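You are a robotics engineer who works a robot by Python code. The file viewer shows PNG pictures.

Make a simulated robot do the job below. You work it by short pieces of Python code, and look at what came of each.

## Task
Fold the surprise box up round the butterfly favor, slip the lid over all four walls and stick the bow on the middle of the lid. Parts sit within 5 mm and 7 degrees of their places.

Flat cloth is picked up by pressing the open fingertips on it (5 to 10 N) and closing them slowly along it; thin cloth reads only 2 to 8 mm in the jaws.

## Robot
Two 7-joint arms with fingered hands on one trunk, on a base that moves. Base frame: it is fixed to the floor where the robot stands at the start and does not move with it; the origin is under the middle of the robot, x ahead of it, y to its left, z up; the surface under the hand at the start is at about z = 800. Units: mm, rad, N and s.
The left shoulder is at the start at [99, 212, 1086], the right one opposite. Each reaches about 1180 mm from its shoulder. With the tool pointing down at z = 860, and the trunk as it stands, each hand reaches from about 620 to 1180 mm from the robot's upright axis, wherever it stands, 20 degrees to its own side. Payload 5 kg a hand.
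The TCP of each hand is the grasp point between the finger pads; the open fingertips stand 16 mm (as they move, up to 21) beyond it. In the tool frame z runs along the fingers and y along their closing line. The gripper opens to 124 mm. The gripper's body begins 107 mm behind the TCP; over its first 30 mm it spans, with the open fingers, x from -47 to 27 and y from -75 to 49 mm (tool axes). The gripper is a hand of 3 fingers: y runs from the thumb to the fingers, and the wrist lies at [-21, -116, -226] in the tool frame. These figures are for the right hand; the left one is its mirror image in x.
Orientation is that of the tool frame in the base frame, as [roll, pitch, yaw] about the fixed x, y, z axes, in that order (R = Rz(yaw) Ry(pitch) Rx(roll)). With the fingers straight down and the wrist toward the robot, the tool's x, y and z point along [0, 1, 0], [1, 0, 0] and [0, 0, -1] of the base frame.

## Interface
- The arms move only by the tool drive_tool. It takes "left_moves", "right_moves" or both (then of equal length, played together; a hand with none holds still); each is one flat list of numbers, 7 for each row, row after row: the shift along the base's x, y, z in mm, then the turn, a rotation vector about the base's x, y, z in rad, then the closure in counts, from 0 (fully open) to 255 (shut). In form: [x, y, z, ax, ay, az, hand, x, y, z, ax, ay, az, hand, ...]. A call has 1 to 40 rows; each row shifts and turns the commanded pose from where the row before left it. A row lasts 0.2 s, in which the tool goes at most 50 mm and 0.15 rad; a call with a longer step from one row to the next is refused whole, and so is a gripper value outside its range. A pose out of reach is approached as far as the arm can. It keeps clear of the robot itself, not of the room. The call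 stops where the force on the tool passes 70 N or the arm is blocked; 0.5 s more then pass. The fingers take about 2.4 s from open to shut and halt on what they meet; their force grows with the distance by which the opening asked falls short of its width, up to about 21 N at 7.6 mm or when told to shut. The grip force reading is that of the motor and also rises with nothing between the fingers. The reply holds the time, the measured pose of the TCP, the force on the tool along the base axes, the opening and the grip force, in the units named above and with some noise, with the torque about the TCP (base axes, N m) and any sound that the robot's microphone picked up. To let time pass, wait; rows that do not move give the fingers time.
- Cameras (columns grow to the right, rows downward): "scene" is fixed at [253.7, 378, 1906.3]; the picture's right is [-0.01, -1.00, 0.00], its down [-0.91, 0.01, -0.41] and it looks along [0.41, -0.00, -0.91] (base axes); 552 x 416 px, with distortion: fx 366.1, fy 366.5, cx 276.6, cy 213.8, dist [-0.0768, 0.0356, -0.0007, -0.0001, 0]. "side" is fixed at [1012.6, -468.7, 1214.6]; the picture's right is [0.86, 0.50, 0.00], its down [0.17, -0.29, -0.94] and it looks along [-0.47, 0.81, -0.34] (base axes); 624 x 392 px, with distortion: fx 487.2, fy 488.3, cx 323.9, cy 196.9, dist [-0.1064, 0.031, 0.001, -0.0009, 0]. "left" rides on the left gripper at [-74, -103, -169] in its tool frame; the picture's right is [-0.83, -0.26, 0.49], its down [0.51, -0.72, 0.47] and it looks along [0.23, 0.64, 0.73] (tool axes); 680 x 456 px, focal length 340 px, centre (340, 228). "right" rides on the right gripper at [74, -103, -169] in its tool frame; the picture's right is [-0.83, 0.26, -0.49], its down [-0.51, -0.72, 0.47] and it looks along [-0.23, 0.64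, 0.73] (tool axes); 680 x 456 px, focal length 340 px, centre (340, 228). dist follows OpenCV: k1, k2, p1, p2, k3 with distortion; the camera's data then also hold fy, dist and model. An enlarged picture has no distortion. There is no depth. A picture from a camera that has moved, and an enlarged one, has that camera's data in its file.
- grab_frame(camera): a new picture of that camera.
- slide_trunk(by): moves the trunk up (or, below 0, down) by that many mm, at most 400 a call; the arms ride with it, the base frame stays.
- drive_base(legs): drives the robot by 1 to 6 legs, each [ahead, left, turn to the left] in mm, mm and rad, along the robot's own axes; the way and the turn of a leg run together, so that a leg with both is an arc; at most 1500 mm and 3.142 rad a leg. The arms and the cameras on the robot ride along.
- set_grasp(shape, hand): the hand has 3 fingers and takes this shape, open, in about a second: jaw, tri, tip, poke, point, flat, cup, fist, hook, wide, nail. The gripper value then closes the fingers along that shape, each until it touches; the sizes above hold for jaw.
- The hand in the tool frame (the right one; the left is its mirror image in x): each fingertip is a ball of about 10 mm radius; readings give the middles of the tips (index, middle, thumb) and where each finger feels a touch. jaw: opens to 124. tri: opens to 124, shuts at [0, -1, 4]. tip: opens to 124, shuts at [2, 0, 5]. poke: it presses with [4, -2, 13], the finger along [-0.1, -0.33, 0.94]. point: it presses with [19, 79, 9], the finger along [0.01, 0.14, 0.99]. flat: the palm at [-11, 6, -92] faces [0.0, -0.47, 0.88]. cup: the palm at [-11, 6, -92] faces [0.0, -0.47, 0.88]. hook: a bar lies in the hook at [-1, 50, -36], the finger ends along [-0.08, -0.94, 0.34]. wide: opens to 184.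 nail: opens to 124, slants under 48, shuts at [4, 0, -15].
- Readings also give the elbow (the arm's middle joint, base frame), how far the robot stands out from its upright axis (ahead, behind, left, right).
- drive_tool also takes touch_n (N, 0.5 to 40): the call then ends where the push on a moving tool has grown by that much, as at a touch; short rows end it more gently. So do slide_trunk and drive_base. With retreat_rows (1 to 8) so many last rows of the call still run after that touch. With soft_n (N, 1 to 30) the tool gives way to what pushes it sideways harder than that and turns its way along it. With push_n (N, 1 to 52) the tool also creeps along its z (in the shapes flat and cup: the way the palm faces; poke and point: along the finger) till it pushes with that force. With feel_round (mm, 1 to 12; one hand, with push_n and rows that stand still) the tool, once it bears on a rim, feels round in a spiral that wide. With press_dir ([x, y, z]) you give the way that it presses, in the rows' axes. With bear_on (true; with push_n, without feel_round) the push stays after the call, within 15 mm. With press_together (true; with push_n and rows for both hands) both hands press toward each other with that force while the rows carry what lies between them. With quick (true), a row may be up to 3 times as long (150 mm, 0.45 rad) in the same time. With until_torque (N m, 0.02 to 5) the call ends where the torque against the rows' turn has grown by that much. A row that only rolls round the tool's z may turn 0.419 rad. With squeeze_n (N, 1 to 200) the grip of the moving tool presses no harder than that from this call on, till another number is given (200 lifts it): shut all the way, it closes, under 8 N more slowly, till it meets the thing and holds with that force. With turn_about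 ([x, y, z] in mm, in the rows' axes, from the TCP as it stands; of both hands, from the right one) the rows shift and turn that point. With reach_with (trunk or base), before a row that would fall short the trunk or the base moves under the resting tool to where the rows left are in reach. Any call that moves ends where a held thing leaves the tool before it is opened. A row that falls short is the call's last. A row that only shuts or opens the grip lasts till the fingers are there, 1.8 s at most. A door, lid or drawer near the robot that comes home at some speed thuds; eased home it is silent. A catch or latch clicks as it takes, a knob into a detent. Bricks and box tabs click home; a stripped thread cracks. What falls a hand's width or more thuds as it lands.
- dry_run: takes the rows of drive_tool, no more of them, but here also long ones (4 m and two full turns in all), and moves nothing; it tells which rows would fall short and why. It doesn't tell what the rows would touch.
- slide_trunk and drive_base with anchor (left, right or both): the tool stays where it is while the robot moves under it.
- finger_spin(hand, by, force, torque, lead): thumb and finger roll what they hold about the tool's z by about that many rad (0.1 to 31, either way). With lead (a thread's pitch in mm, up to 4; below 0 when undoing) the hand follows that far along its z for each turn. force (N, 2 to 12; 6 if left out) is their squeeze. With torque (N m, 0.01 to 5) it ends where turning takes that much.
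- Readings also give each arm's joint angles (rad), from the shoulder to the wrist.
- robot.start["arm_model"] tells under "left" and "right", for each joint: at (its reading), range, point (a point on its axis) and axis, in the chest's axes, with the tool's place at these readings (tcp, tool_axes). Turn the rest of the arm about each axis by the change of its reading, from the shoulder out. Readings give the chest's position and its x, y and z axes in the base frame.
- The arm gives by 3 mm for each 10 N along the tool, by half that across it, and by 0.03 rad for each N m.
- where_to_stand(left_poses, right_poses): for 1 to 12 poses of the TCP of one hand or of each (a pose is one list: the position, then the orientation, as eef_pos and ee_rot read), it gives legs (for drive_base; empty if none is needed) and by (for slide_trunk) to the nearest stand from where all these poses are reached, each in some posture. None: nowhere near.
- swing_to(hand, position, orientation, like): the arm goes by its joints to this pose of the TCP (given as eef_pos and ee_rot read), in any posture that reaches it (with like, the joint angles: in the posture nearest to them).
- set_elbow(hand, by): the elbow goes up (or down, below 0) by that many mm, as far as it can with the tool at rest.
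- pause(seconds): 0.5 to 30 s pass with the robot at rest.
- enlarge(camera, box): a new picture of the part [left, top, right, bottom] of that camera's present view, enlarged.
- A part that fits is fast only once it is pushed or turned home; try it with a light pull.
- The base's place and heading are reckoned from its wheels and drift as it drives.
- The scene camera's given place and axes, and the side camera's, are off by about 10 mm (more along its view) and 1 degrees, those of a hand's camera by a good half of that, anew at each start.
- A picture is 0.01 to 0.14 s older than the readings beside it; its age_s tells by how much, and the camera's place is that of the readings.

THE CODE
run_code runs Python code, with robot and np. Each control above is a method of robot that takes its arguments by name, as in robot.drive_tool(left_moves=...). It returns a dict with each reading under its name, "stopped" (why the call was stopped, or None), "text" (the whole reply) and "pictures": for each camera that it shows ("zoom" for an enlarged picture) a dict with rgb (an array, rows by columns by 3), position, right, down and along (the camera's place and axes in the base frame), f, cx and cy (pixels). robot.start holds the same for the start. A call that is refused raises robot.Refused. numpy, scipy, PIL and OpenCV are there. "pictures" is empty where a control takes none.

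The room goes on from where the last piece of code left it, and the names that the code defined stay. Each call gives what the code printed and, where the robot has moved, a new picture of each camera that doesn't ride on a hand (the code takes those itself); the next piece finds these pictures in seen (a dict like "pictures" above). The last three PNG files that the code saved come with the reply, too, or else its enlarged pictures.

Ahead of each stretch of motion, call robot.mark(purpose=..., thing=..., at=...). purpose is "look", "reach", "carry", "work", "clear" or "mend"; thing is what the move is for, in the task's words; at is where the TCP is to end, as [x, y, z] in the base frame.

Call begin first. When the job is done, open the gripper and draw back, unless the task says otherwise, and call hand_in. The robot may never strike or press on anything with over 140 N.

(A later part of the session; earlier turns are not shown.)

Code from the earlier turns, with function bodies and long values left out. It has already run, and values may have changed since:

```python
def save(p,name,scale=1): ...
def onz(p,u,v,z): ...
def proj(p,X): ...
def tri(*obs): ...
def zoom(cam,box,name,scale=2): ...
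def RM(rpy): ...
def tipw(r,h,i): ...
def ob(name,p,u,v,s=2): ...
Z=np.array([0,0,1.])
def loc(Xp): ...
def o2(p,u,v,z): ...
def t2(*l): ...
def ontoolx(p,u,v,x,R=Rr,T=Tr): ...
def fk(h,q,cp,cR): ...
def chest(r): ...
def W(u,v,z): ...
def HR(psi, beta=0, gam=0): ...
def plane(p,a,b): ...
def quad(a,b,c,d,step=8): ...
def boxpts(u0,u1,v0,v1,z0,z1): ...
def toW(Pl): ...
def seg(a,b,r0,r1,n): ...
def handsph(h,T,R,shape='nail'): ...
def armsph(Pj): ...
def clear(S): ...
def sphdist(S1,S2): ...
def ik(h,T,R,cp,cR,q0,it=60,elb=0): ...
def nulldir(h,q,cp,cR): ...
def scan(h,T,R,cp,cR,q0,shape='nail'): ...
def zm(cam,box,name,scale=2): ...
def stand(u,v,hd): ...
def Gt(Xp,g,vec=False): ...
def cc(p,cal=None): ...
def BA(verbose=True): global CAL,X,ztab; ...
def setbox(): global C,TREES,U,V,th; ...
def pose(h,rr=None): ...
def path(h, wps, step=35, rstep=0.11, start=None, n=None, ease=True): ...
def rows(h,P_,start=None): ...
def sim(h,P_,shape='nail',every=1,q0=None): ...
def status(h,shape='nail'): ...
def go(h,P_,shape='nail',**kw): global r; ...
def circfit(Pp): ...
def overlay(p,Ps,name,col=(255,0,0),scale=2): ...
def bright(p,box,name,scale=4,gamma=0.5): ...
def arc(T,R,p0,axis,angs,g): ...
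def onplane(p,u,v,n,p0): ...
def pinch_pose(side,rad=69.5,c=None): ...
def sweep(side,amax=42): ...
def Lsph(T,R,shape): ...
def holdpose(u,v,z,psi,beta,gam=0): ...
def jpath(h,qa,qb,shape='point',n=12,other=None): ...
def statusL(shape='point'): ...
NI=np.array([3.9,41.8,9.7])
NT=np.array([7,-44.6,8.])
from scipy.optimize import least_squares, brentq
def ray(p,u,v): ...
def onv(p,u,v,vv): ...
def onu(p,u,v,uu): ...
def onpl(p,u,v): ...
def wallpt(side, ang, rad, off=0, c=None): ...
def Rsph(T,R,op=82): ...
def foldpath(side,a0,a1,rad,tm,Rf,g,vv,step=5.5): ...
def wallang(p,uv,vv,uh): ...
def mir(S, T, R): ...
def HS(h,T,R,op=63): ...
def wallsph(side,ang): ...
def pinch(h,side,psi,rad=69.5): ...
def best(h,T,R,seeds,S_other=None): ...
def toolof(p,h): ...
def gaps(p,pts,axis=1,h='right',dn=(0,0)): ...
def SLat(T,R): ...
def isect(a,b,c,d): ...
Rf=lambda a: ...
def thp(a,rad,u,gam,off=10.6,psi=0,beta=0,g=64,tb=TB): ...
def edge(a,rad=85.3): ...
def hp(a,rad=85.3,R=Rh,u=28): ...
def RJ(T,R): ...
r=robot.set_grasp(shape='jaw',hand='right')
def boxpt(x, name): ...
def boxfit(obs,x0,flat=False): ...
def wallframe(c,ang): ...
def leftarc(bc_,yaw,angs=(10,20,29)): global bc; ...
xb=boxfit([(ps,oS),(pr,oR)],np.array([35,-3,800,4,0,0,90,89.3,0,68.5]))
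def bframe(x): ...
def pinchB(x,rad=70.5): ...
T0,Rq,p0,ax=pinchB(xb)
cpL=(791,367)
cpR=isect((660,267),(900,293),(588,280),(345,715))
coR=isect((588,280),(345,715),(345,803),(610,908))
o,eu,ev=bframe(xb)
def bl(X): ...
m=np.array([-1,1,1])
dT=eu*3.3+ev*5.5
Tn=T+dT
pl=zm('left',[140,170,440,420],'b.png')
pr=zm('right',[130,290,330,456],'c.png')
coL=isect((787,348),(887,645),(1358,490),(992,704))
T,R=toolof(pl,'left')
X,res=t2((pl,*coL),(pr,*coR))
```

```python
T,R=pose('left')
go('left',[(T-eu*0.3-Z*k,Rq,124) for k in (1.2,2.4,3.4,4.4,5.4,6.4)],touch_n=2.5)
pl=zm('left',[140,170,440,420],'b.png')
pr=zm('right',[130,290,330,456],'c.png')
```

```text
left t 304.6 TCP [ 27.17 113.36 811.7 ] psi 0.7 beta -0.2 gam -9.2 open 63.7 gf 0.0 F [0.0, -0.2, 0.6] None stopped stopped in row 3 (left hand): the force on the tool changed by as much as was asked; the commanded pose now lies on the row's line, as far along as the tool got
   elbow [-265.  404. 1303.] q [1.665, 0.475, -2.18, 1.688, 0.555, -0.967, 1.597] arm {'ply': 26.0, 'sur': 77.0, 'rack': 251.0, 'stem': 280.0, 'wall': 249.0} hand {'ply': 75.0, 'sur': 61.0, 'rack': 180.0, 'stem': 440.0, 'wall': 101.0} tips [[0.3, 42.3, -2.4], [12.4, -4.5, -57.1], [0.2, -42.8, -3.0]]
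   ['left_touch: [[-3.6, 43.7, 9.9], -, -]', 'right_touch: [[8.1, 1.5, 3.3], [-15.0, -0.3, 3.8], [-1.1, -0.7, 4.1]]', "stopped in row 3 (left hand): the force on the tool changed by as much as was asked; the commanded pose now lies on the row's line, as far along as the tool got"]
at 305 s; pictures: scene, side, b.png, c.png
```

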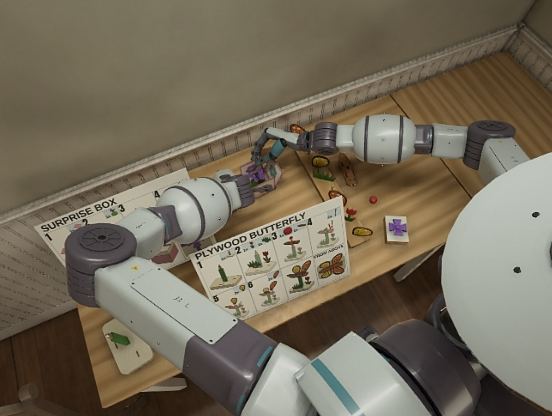

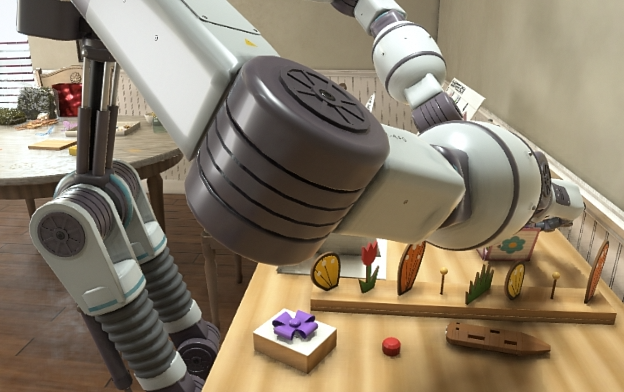

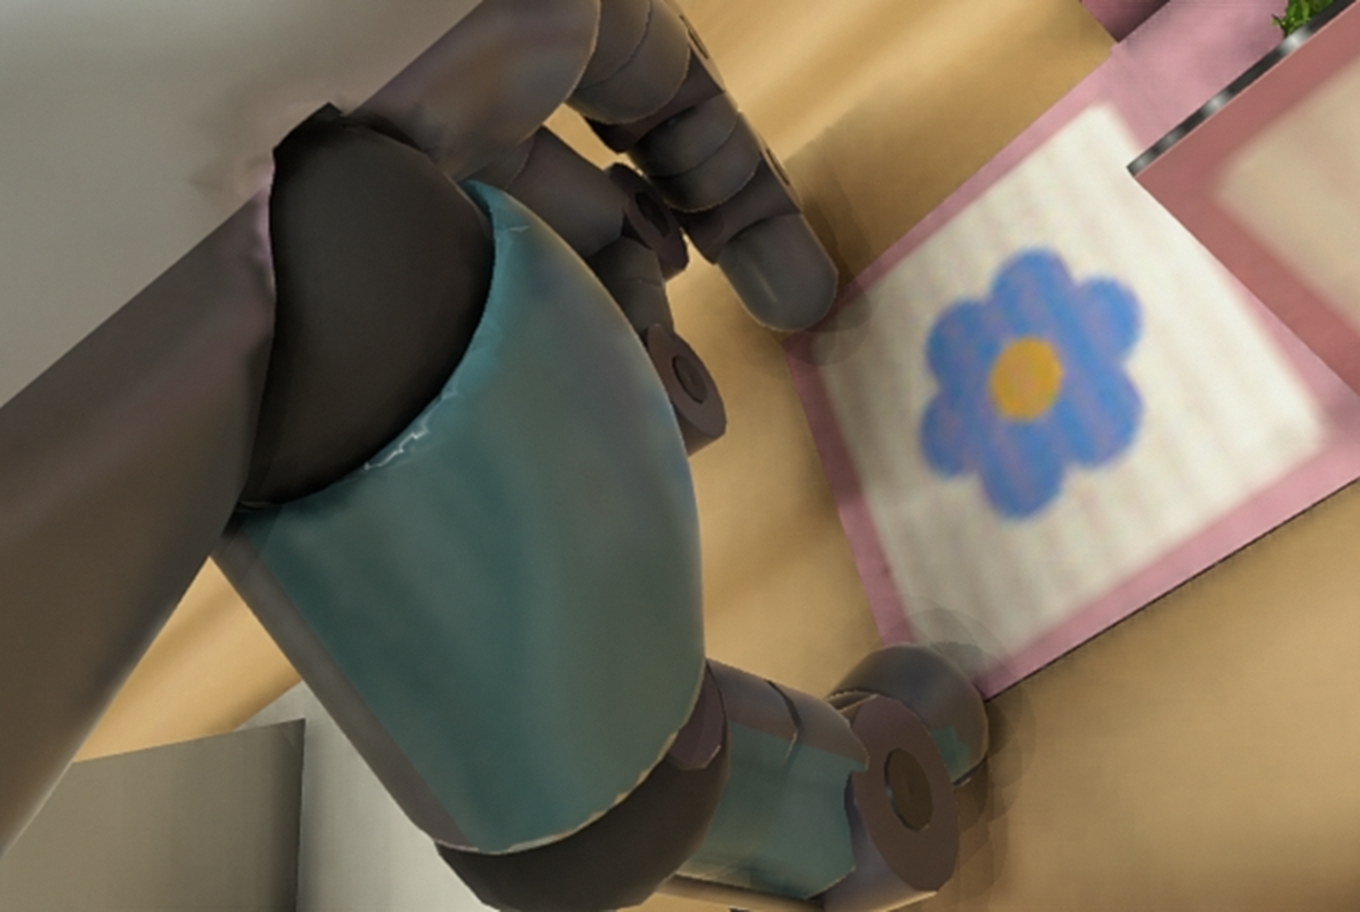

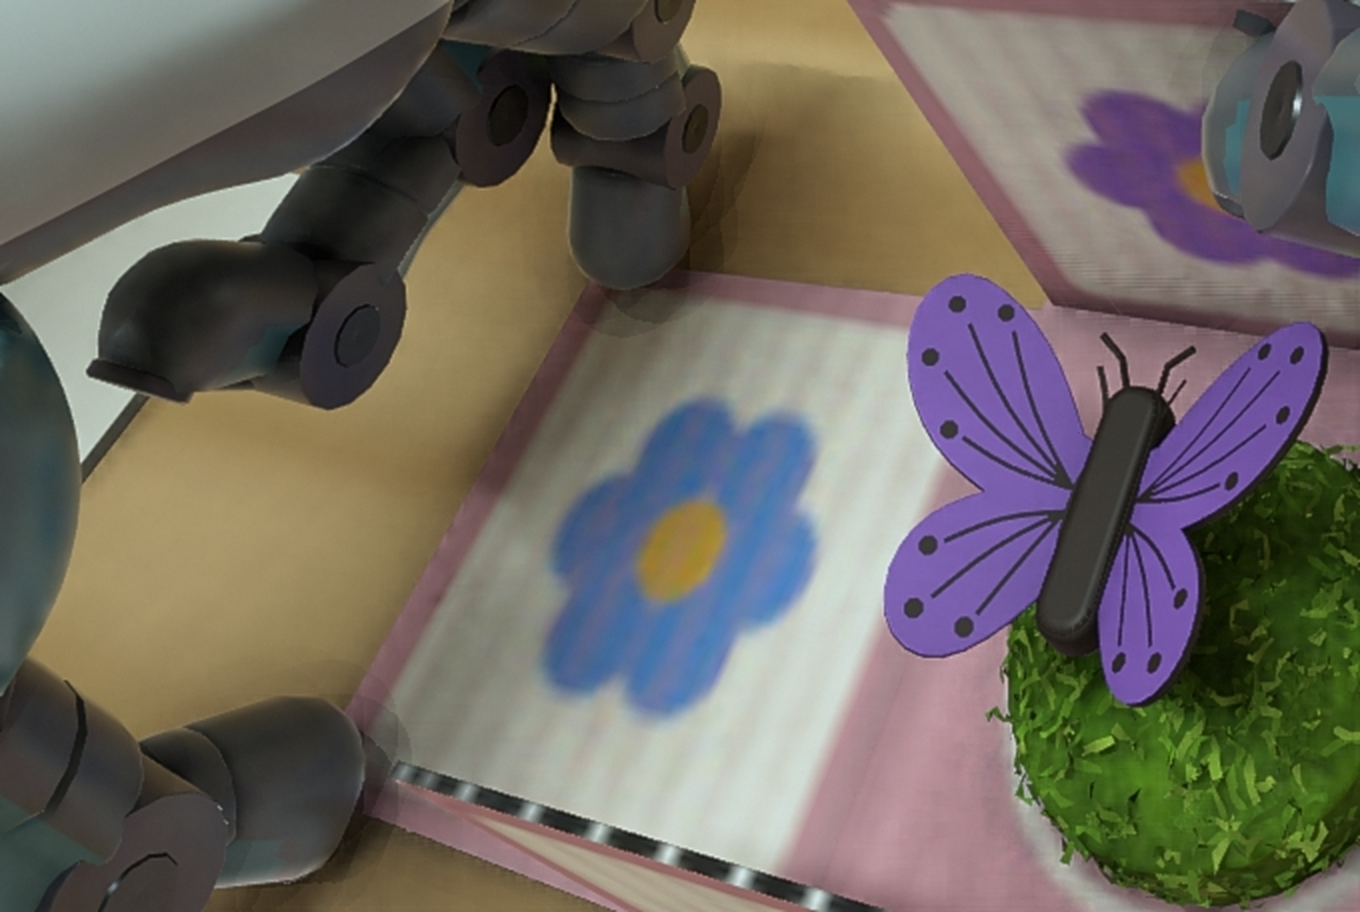

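```python
coL=isect((785,343),(883,643),(1358,480),(989,697)); print(np.round(coL))
gaps(pl,[(785,343),(1112,55),coL,(1358,480)],axis=0,h='left')
T,R=toolof(pl,'left'); print(bl(T),'nails',bl(T+R@(NI*m)),bl(T+R@(NT*m)))
for uv in ((785,343),(1112,55),coL,(1358,480)): print(bl(o2(pl,*uv,802.2)),bl(o2(pl,*uv,803.2)))
```

```text
[915. 741.]
card z 802.4 index gap 1.43 thumb gap 2.33 nail heights -0.7 0.4 from outer edge 15.1 edge yaw 3.7
[  3.8 120.1 810.7] nails [ 45.4 115.  800.5] [-41.1 117.6 801.6]
[ 43.6 130.4 802.2] [ 42.7 129.8 803.2]
[ 46.4  45.4 802.2] [ 45.5  45.3 803.2]
[-37.9 132.  802.2] [-38.4 131.4 803.2]
[-41.8  52.2 802.2] [-42.2  52.1 803.2]
at 305 s; pictures: none, as the robot has not moved
```

```python
T,R=pose('left')
robot.mark(purpose='work',thing='blue wall of the surprise box',at=[float(x) for x in arc(T,R,p0,ax,[28],132)[0][0]])
go('left',[(T,R,124)]*4,push_n=9,press_dir=[0,0,-1])
pl=zm('left',[140,170,440,420],'b.png')
pr=zm('right',[130,290,330,456],'c.png')
```

```text
left t 305.7 TCP [ 27.94 114.1  811.2 ] psi 0.8 beta -0.4 gam -9.2 open 63.8 gf 0.0 F [-0.5, 1.1, 11.9] [-1.33, 0.11, 8.01] stopped None
   elbow [-268.  402. 1303.] q [1.658, 0.475, -2.176, 1.682, 0.552, -0.967, 1.597] arm {'ply': 25.0, 'sur': 75.0, 'rack': 251.0, 'stem': 279.0, 'wall': 248.0} hand {'ply': 76.0, 'sur': 61.0, 'rack': 180.0, 'stem': 439.0, 'wall': 100.0} tips [[0.3, 42.3, -2.4], [12.4, -4.5, -57.1], [-0.3, -42.6, -3.4]]
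   ['left_touch: [[-4.1, 41.9, 10.1], -, [-6.8, -43.5, 9.0]]', 'right_touch: [[8.3, 1.1, 3.8], [-16.4, -1.0, 4.7], [-0.7, -0.9, 4.5]]']
at 306 s; pictures: scene, side, b.png, c.png
```

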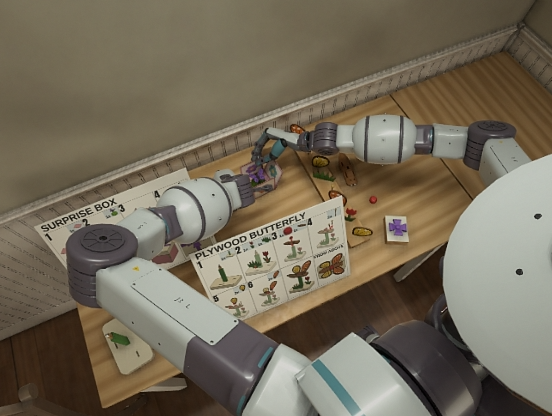

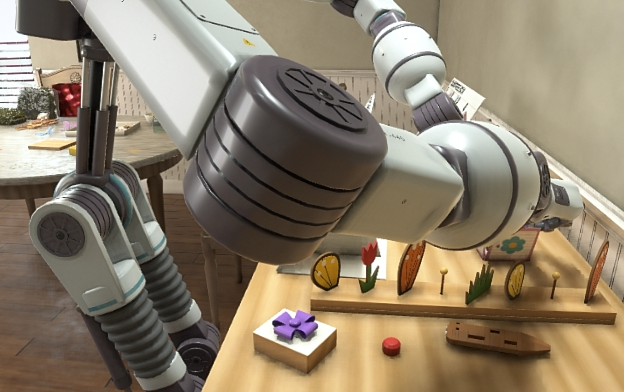

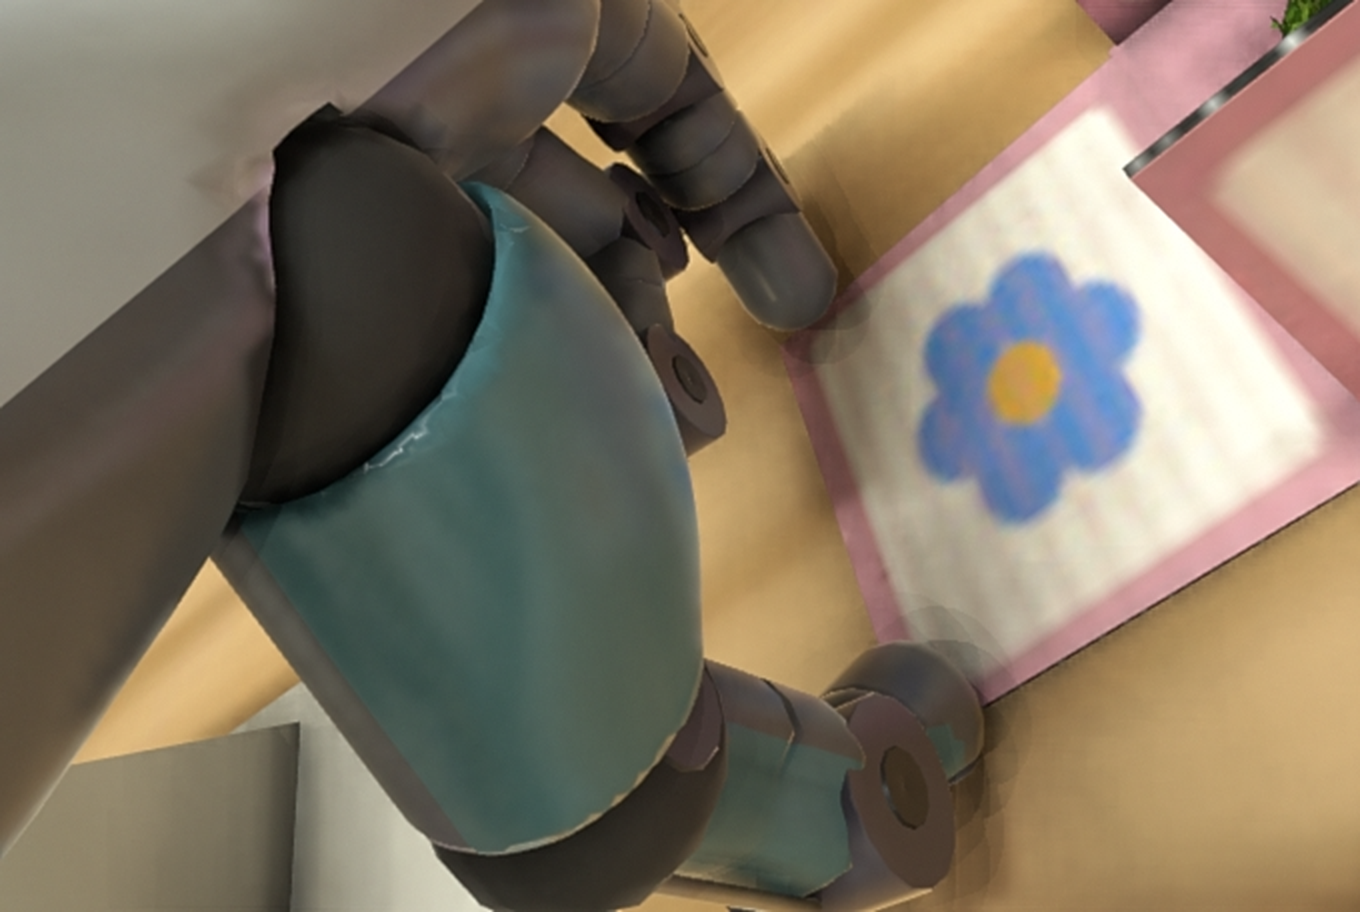

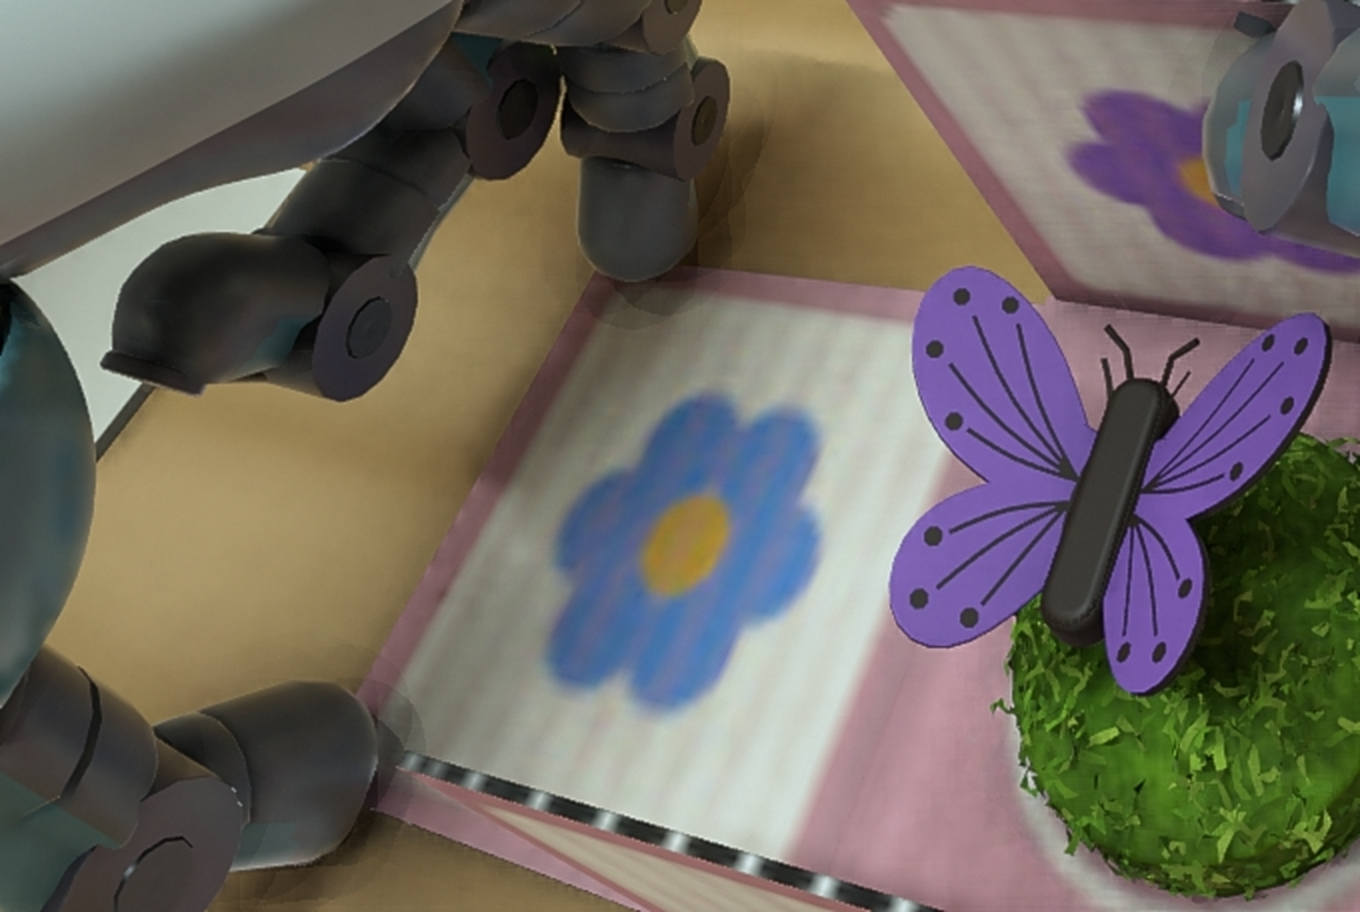

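```python
T,R=pose('left')
go('left',[(T,R,132)]*5,push_n=9,press_dir=[0,0,-1],squeeze_n=6)
pl=zm('left',[140,170,440,420],'b.png')
pr=zm('right',[130,290,330,456],'c.png')
```

```text
left t 307.2 TCP [ 28.08 114.15 810.7 ] psi 0.8 beta -0.1 gam -9.2 open 63.1 gf 5.8 F [-2.3, 0.0, 9.7] [-1.8, 0.68, 8.81] stopped None
   elbow [-269.  401. 1300.] q [1.66, 0.473, -2.176, 1.681, 0.559, -0.965, 1.592] arm {'ply': 26.0, 'sur': 75.0, 'rack': 250.0, 'stem': 279.0, 'wall': 247.0} hand {'ply': 77.0, 'sur': 61.0, 'rack': 180.0, 'stem': 440.0, 'wall': 100.0} tips [[-0.9, 41.0, -3.3], [12.9, -3.6, -70.5], [-0.3, -41.7, -3.9]]
   ['left_touch: [[-1.8, 40.8, 7.8], -, [-1.5, -41.1, 9.0]]', 'right_touch: [[8.3, 0.5, 3.8], [-16.0, -0.3, 4.5], [-0.7, -1.5, 4.0]]']
at 307 s; pictures: scene, side, b.png, c.png
```

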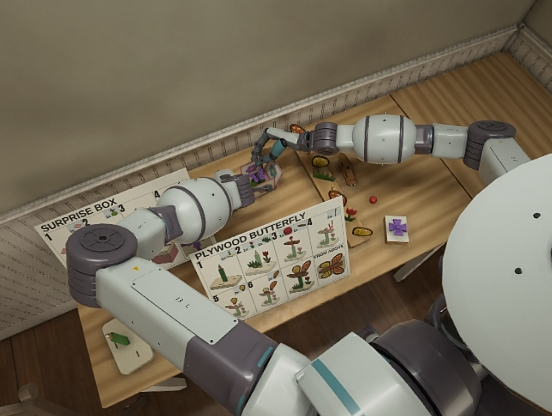

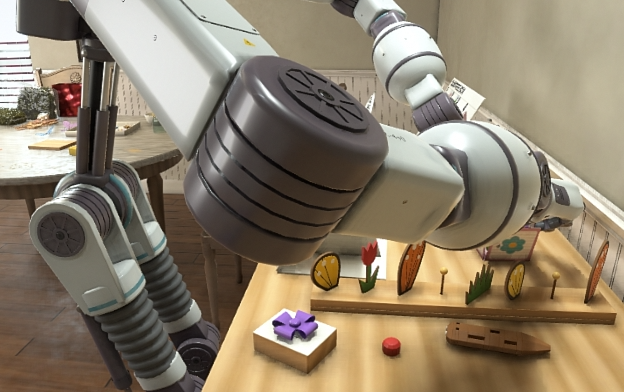

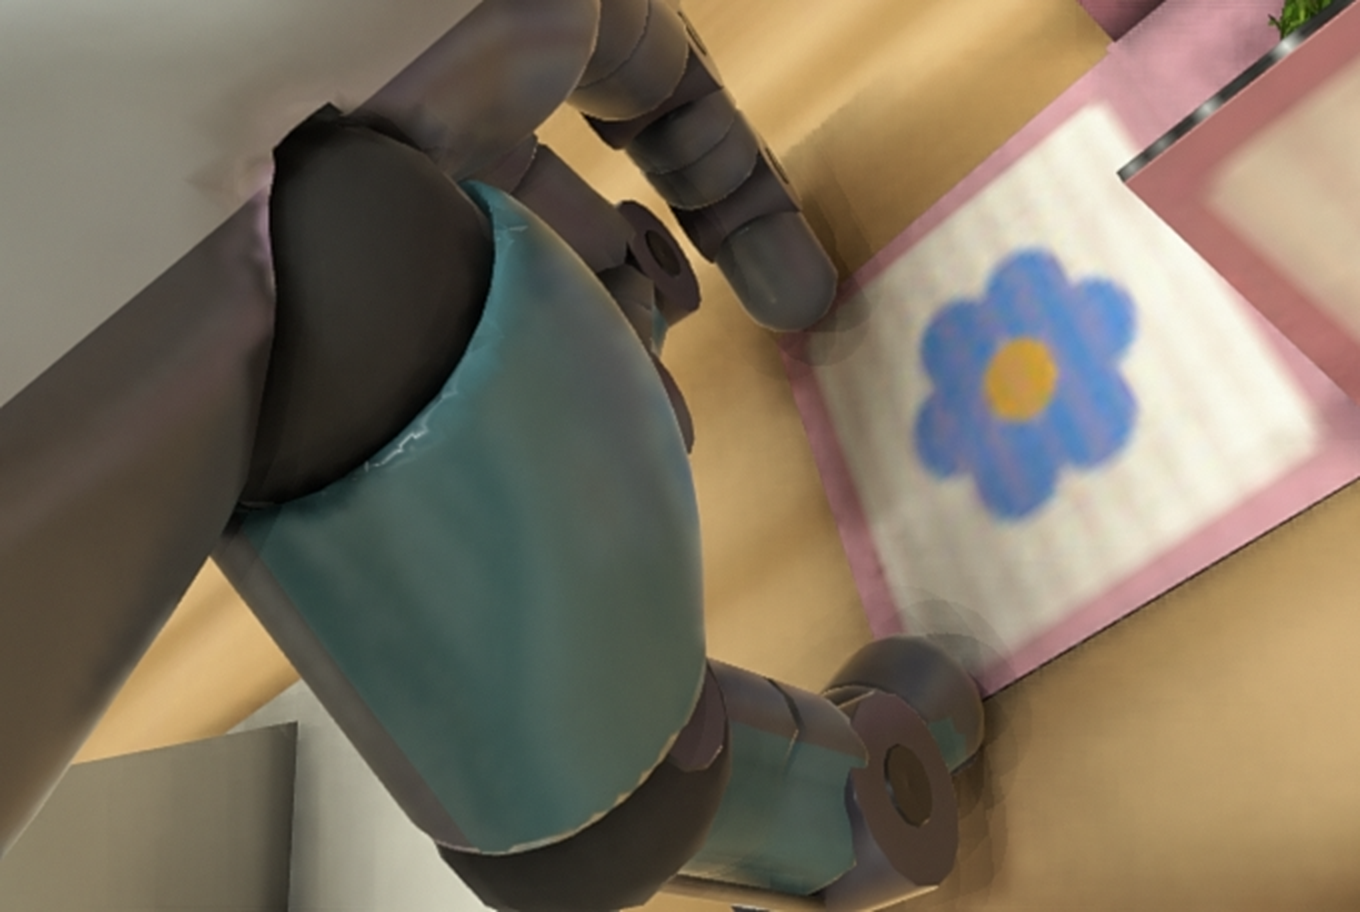

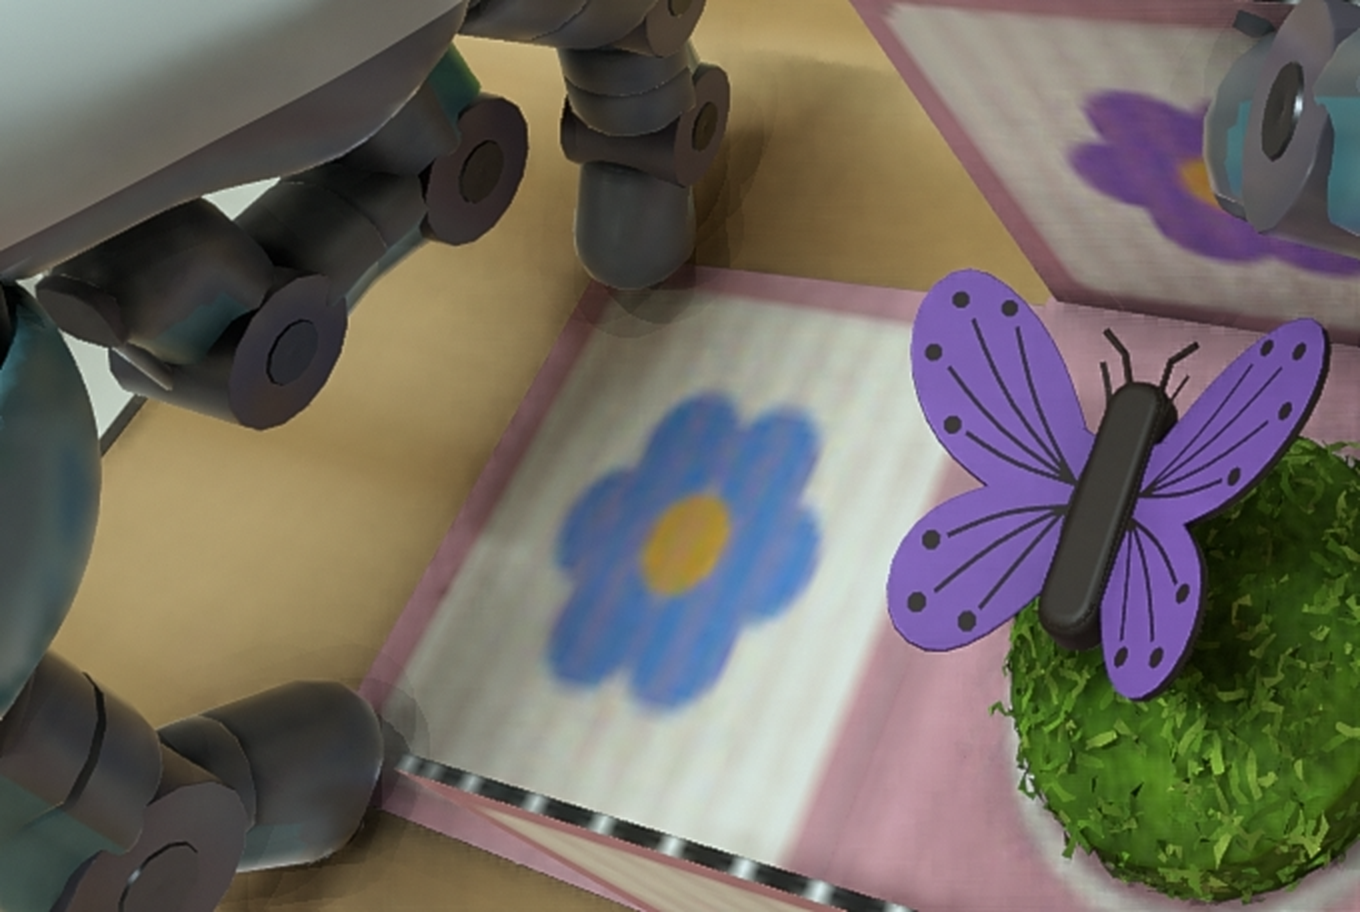

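```python
T,R=pose('left'); p0L=p0+ev*0.5+Z*1.2
A_=arc(T,R,p0L,ax,np.arange(2,29,2),132)
rw=[0,0,2.2,0,0,0,132]*2+rows('left',A_)
r=robot.drive_tool(left_moves=rw); status('left'); status('right','jaw')
pl=zm('left',[140,100,520,420],'b.png')
pr=zm('right',[110,190,420,456],'c.png')
```

```text
left t 310.9 TCP [ 29.31 100.55 844.5 ] psi 1.0 beta 1.6 gam -37.2 open 63.1 gf 6.4 F [0.0, -0.7, -0.3] None stopped None
   elbow [-215.  305. 1313.] q [1.693, 0.243, -2.208, 1.613, 0.677, -1.415, 1.384] arm {'ply': 54.0, 'sur': 121.0, 'rack': 158.0, 'stem': 353.0, 'wall': 238.0} hand {'ply': 90.0, 'sur': 117.0, 'rack': 107.0, 'stem': 515.0, 'wall': 97.0} tips [[-0.9, 41.0, -3.3], [12.7, -3.5, -71.0], [-1.1, -41.5, -3.9]]
   ['left_touch: [[0.3, 40.7, 7.3], -, [4.5, -41.2, 9.2]]', 'right_touch: [[8.4, 1.1, 5.6], [-15.1, -0.2, 3.7], [-1.1, -0.2, 3.7]]']
right t 310.9 TCP [ 83.52 -27.11 877.9 ] psi 5.3 beta -2.0 gam -48.2 open 0.0 gf 6.7 F [1.1, 0.4, -0.9] None stopped None
   elbow [-290. -551. 1122.] q [0.979, 0.808, -1.239, 1.637, 0.756, -0.333, 1.361] arm {'ply': 159.0, 'sur': 375.0, 'rack': 71.0, 'stem': 769.0, 'wall': 178.0} hand {'ply': 175.0, 'sur': 250.0, 'rack': 22.0, 'stem': 654.0, 'wall': 22.0} tips [[9.0, 8.1, 5.4], [-15.1, 8.3, 4.0], [-1.0, -9.8, 3.2]]
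   ['left_touch: [[0.3, 40.7, 7.3], -, [4.5, -41.2, 9.2]]', 'right_touch: [[8.4, 1.1, 5.6], [-15.1, -0.2, 3.7], [-1.1, -0.2, 3.7]]']
at 311 s; pictures: scene, side, b.png, c.png
```

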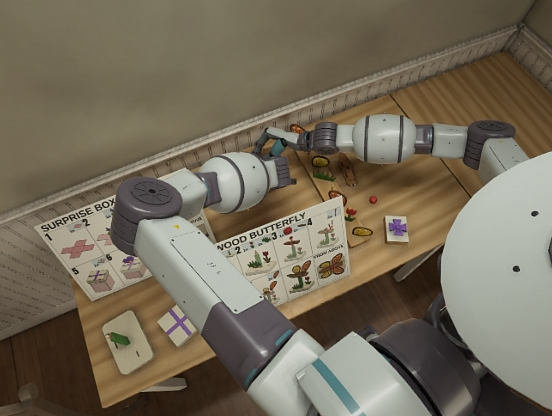

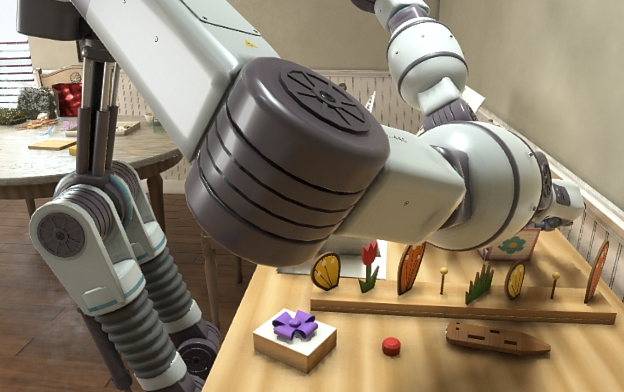

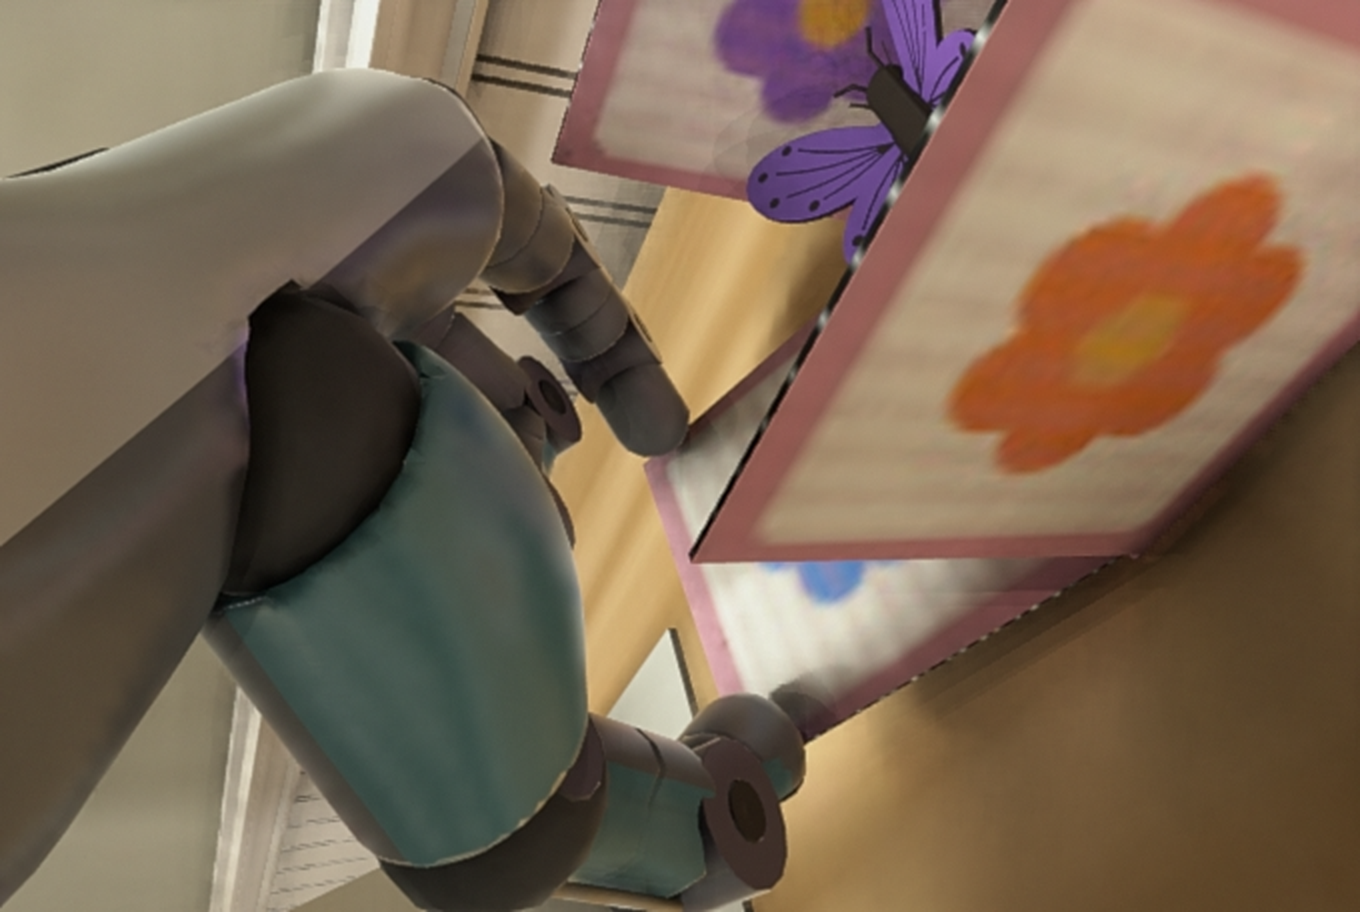

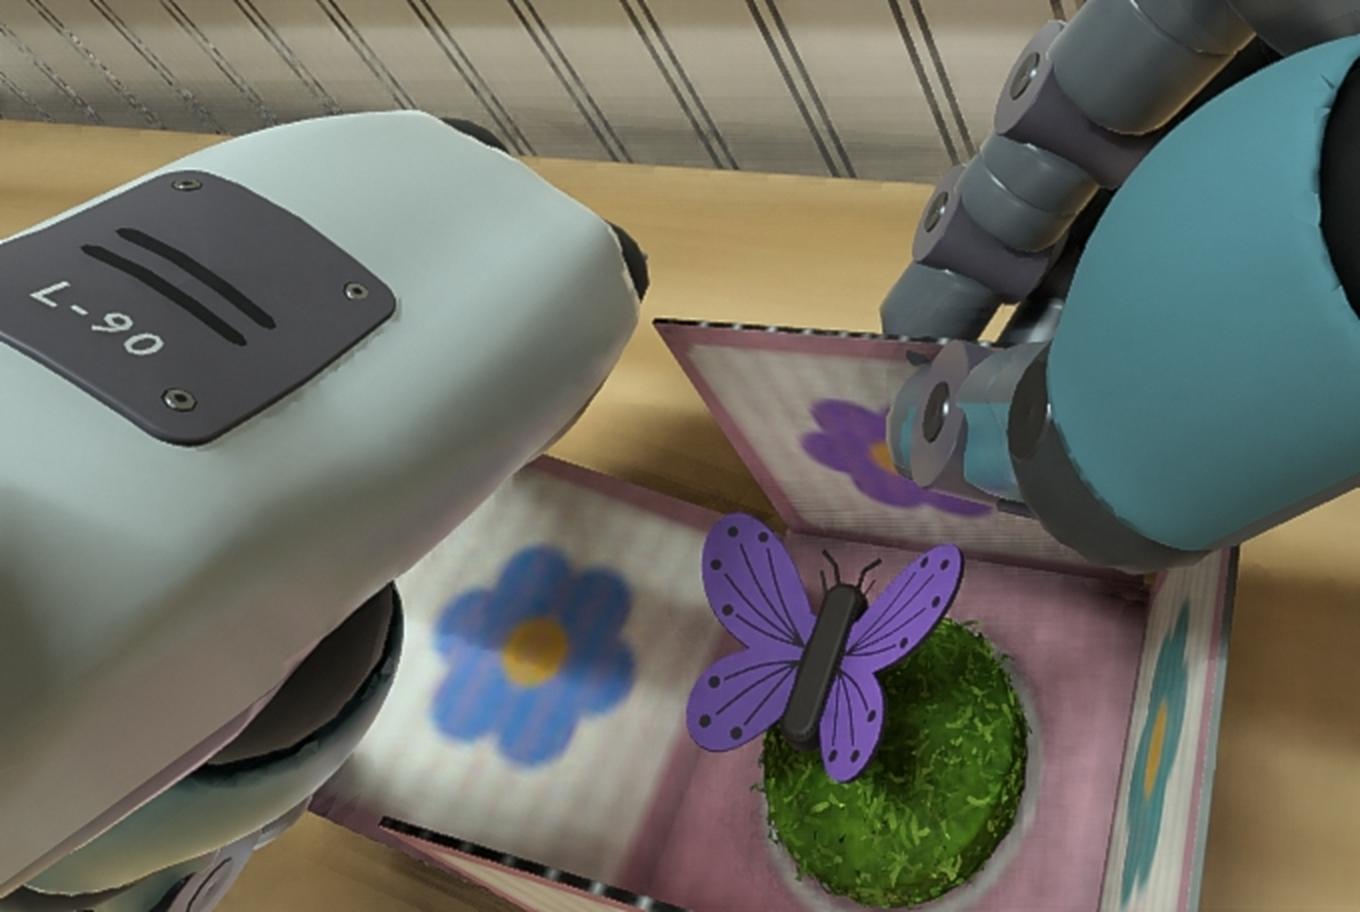

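```python
r=robot.pause(seconds=6.5); status('left')
T,R=pose('left'); uc=bl(T+R@np.array([0,-0.15,8.5]))[0]; print('card centre',uc)
def bw(ang,rad,off=0,du=0):
    a=np.radians(ang); return p0L+eu*(uc+du)+ev*(rad*np.cos(a)+off*np.sin(a))+Z*(rad*np.sin(a)-off*np.cos(a))
RfL=lambda g:HR(xb[3],-0.7,g)
tmL=np.array([0,-0.7,4.2]); T1=bw(14.5,72,1.5)-RfL(-8)@tmL
P1=[(T,R,64)]+[(a_,b_,64) for a_,b_,_ in path('left',[(T1,RfL(-8),64)],step=12,rstep=0.08)]
sim('left',P1,every=3)
robot.mark(purpose='reach',thing='blue wall of the surprise box',at=[float(x) for x in T1])
go('left',P1)
pl=zm('left',[140,170,440,420],'b.png')
pr=zm('right',[130,270,330,456],'c.png')
print([bl(tipw(r,'left',i)) for i in range(3)])
```

```text
left t 317.4 TCP [ 29.35 100.64 844.6 ] psi 1.0 beta 1.6 gam -37.0 open 63.1 gf 6.6 F [-0.6, -0.3, -0.2] [0.23, 0.03, -0.27] stopped None
   elbow [-215.  305. 1313.] q [1.693, 0.243, -2.208, 1.613, 0.677, -1.415, 1.384] arm {'ply': 54.0, 'sur': 121.0, 'rack': 158.0, 'stem': 353.0, 'wall': 238.0} hand {'ply': 90.0, 'sur': 116.0, 'rack': 107.0, 'stem': 515.0, 'wall': 97.0} tips [[-0.9, 41.0, -3.3], [12.8, -2.4, -70.3], [0.1, -40.9, -4.0]]
   ['left_touch: [[-0.3, 40.3, 8.5], -, [5.9, -41.0, 9.0]]', 'right_touch: [[7.8, 1.5, 5.2], [-15.4, -0.5, 5.0], [-0.9, -1.3, 4.1]]']
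card centre 3.6
0 [ 29. 101. 845.] True elb [-216.  304. 1311.] ply 53.0 hand ply 90.0 [ 1.69  0.24 -2.21  1.61  0.67 -1.41  1.39]
3 [ 29. 103. 837.] True elb [-233.  344. 1306.] ply 47.0 hand ply 85.0 [ 1.68  0.33 -2.17  1.66  0.64 -1.3   1.46]
6 [ 29. 106. 827.] True elb [-259.  390. 1295.] ply 35.0 hand ply 79.0 [ 1.65  0.45 -2.12  1.69  0.59 -1.13  1.56]
8 [ 29. 108. 822.] True elb [-274.  411. 1287.] ply 27.0 hand sur 68.0 [ 1.62  0.5  -2.09  1.7   0.56 -1.05  1.6 ]
left t 320.7 TCP [ 29.43 108.39 822.1 ] psi 4.6 beta -0.8 gam -8.3 open 91.6 gf 0.1 F [0.4, -0.2, -0.2] None stopped None
   elbow [-276.  412. 1289.] q [1.62, 0.497, -2.089, 1.702, 0.557, -1.047, 1.593] arm {'ply': 27.0, 'sur': 83.0, 'rack': 247.0, 'stem': 268.0, 'wall': 248.0} hand {'ply': 75.0, 'sur': 68.0, 'rack': 177.0, 'stem': 450.0, 'wall': 99.0} tips [[0.0, 56.3, 5.4], [13.0, -3.9, -56.8], [-0.2, -58.2, 2.9]]
   ['right_touch: [[8.3, 1.4, 3.8], [-15.6, 0.1, 5.6], [0.1, -1.1, 3.7]]']
[array([ 60.7, 115.7, 817.6]), array([ -0.4, 119.8, 880.1]), array([-53.8, 115.5, 818.4])]
at 321 s; pictures: scene, side, b.png, c.png
```

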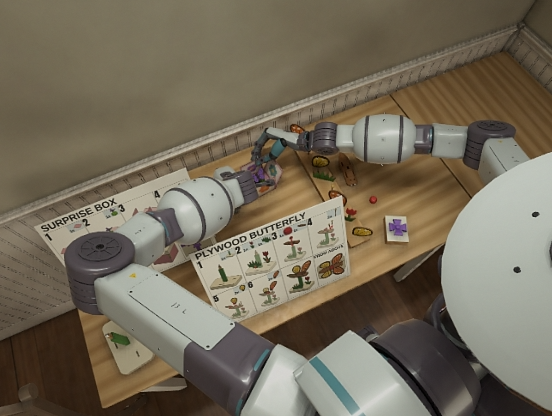

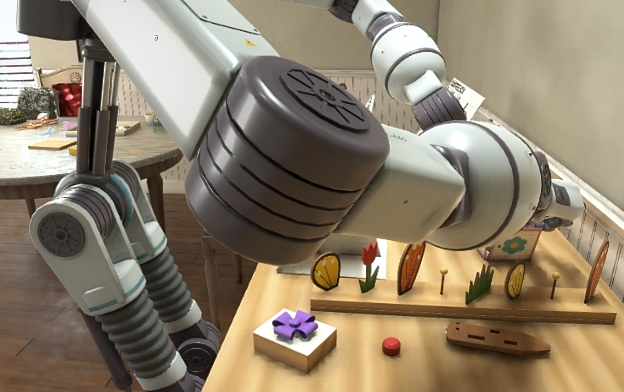

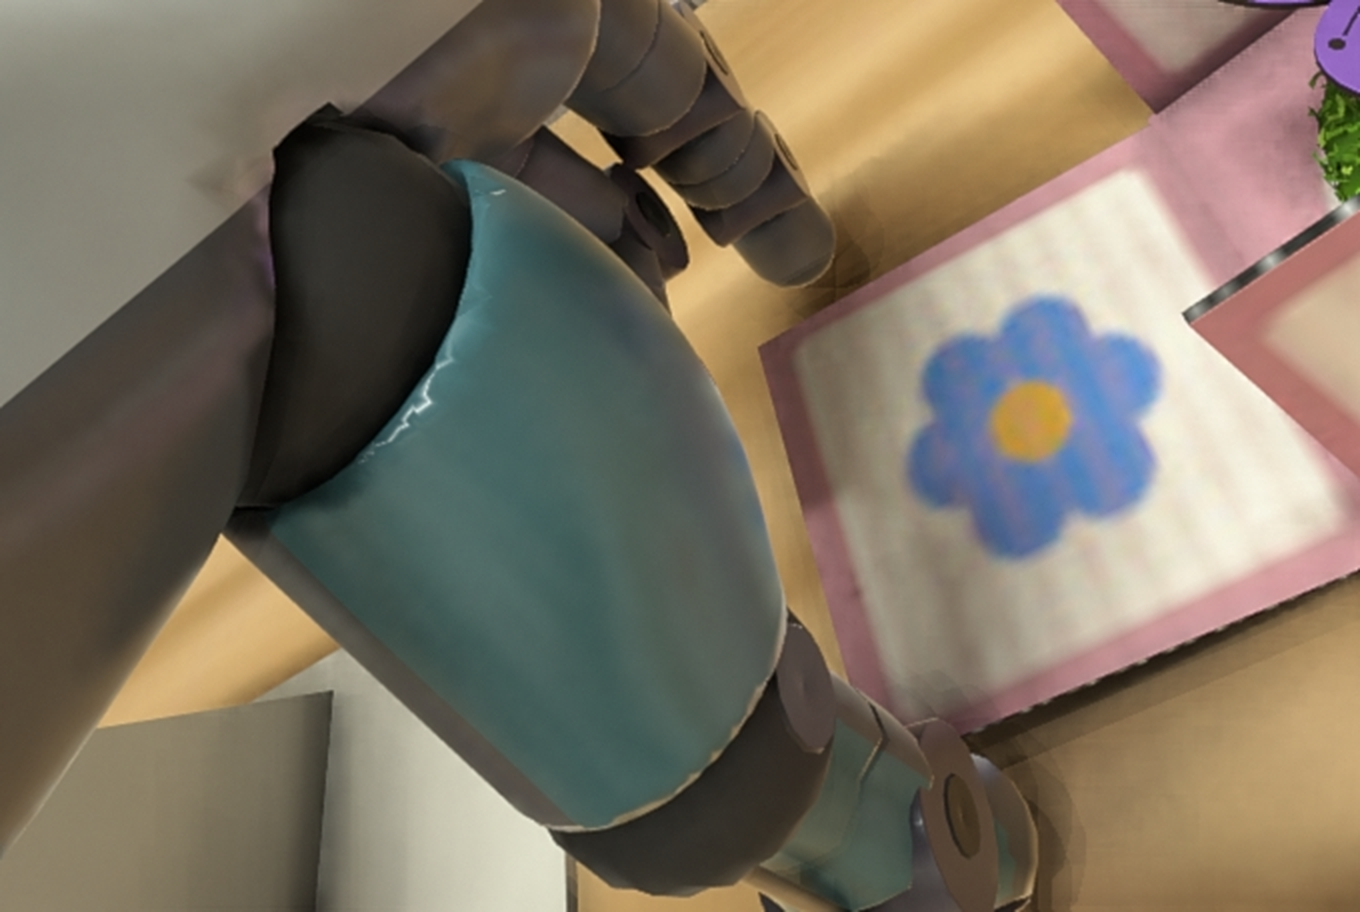

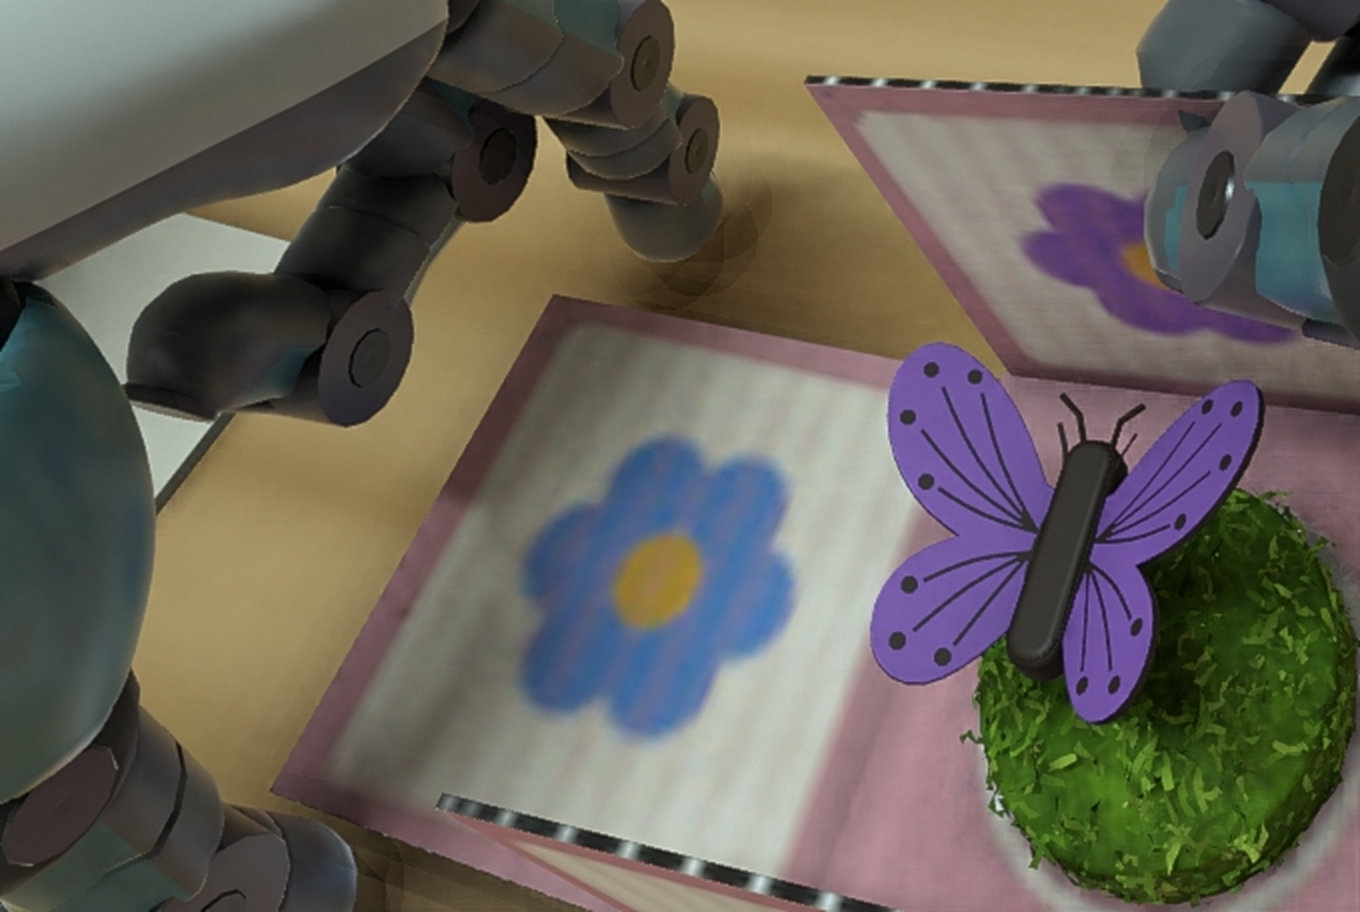

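```python
zc=brentq(lambda z:np.linalg.norm(o2(pr,553,295,z)-o2(pr,272,790,z))-81.5,770,860); print(zc,bl(o2(pr,553,295,zc)),bl(o2(pr,272,790,zc)))
coL=isect((759,347),(848,680),(1358,568),(975,731)); print(np.round(coL))
zc=brentq(lambda z:np.linalg.norm(o2(pl,759,347,z)-o2(pl,*coL,z))-81.5,770,860); print(zc,bl(o2(pl,759,347,zc)),bl(o2(pl,*coL,zc)))
X,res=t2((pl,759,347),(pr,553,295)); print(bl(X),res)
for nm,a,b in (('index',(790,243),(664,207)),('thumb',(965,830),(285,885))):
    X,res=t2((pl,*a),(pr,*b)); print(nm,bl(X),res)
```

```text
821.511856775905 [ 39.  129.4 821.5] [-42.4 127.5 821.5]
[873. 774.]
823.5502746222336 [ 38.4 127.4 823.6] [-43.1 126.  823.6]
[ 38.1 127.2 823.8] [0.1 0.1]
index [ 58.9 116.5 820.6] [0.4 0.4]
thumb [-53.2 117.8 818. ] [1.3 1.3]
at 321 s; pictures: none, as the robot has not moved
```

```python
T,R=pose('left'); Tc=T-eu*4.2-ev*0.8
robot.mark(purpose='work',thing='blue wall of the surprise box',at=[float(x) for x in bw(78,72)])
go('left',[(T-eu*2.5,R,64),(Tc,R,64)]+[(Tc,R,105)]*4,squeeze_n=4.5)
print([bl(tipw(r,'left',i)) for i in range(3)])
pl=zm('left',[140,170,440,420],'b.png')
pr=zm('right',[130,270,330,456],'c.png')
```

```text
left t 322.8 TCP [ 25.89 107.35 822.  ] psi 4.6 beta -0.8 gam -8.3 open 75.8 gf 4.8 F [-0.6, 0.2, 0.0] [-0.12, -0.13, 0.22] stopped None
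   elbow [-276.  411. 1286.] q [1.618, 0.501, -2.089, 1.71, 0.55, -1.054, 1.599] arm {'ply': 24.0, 'sur': 85.0, 'rack': 246.0, 'stem': 267.0, 'wall': 252.0} hand {'ply': 72.0, 'sur': 69.0, 'rack': 174.0, 'stem': 450.0, 'wall': 102.0} tips [[-0.3, 47.5, 5.7], [13.4, -4.0, -66.2], [0.0, -49.3, 3.4]]
   ['left_touch: [[0.2, 41.4, 5.1], -, [0.2, -41.4, 2.4]]', 'right_touch: [[7.4, 1.0, 3.5], [-15.2, 0.3, 5.0], [-0.4, -0.8, 3.8]]']
[array([ 48.3, 114.7, 817. ]), array([ -4.3, 118.1, 889.4]), array([-48.6, 115. , 817.9])]
at 323 s; pictures: scene, side, b.png, c.png
```

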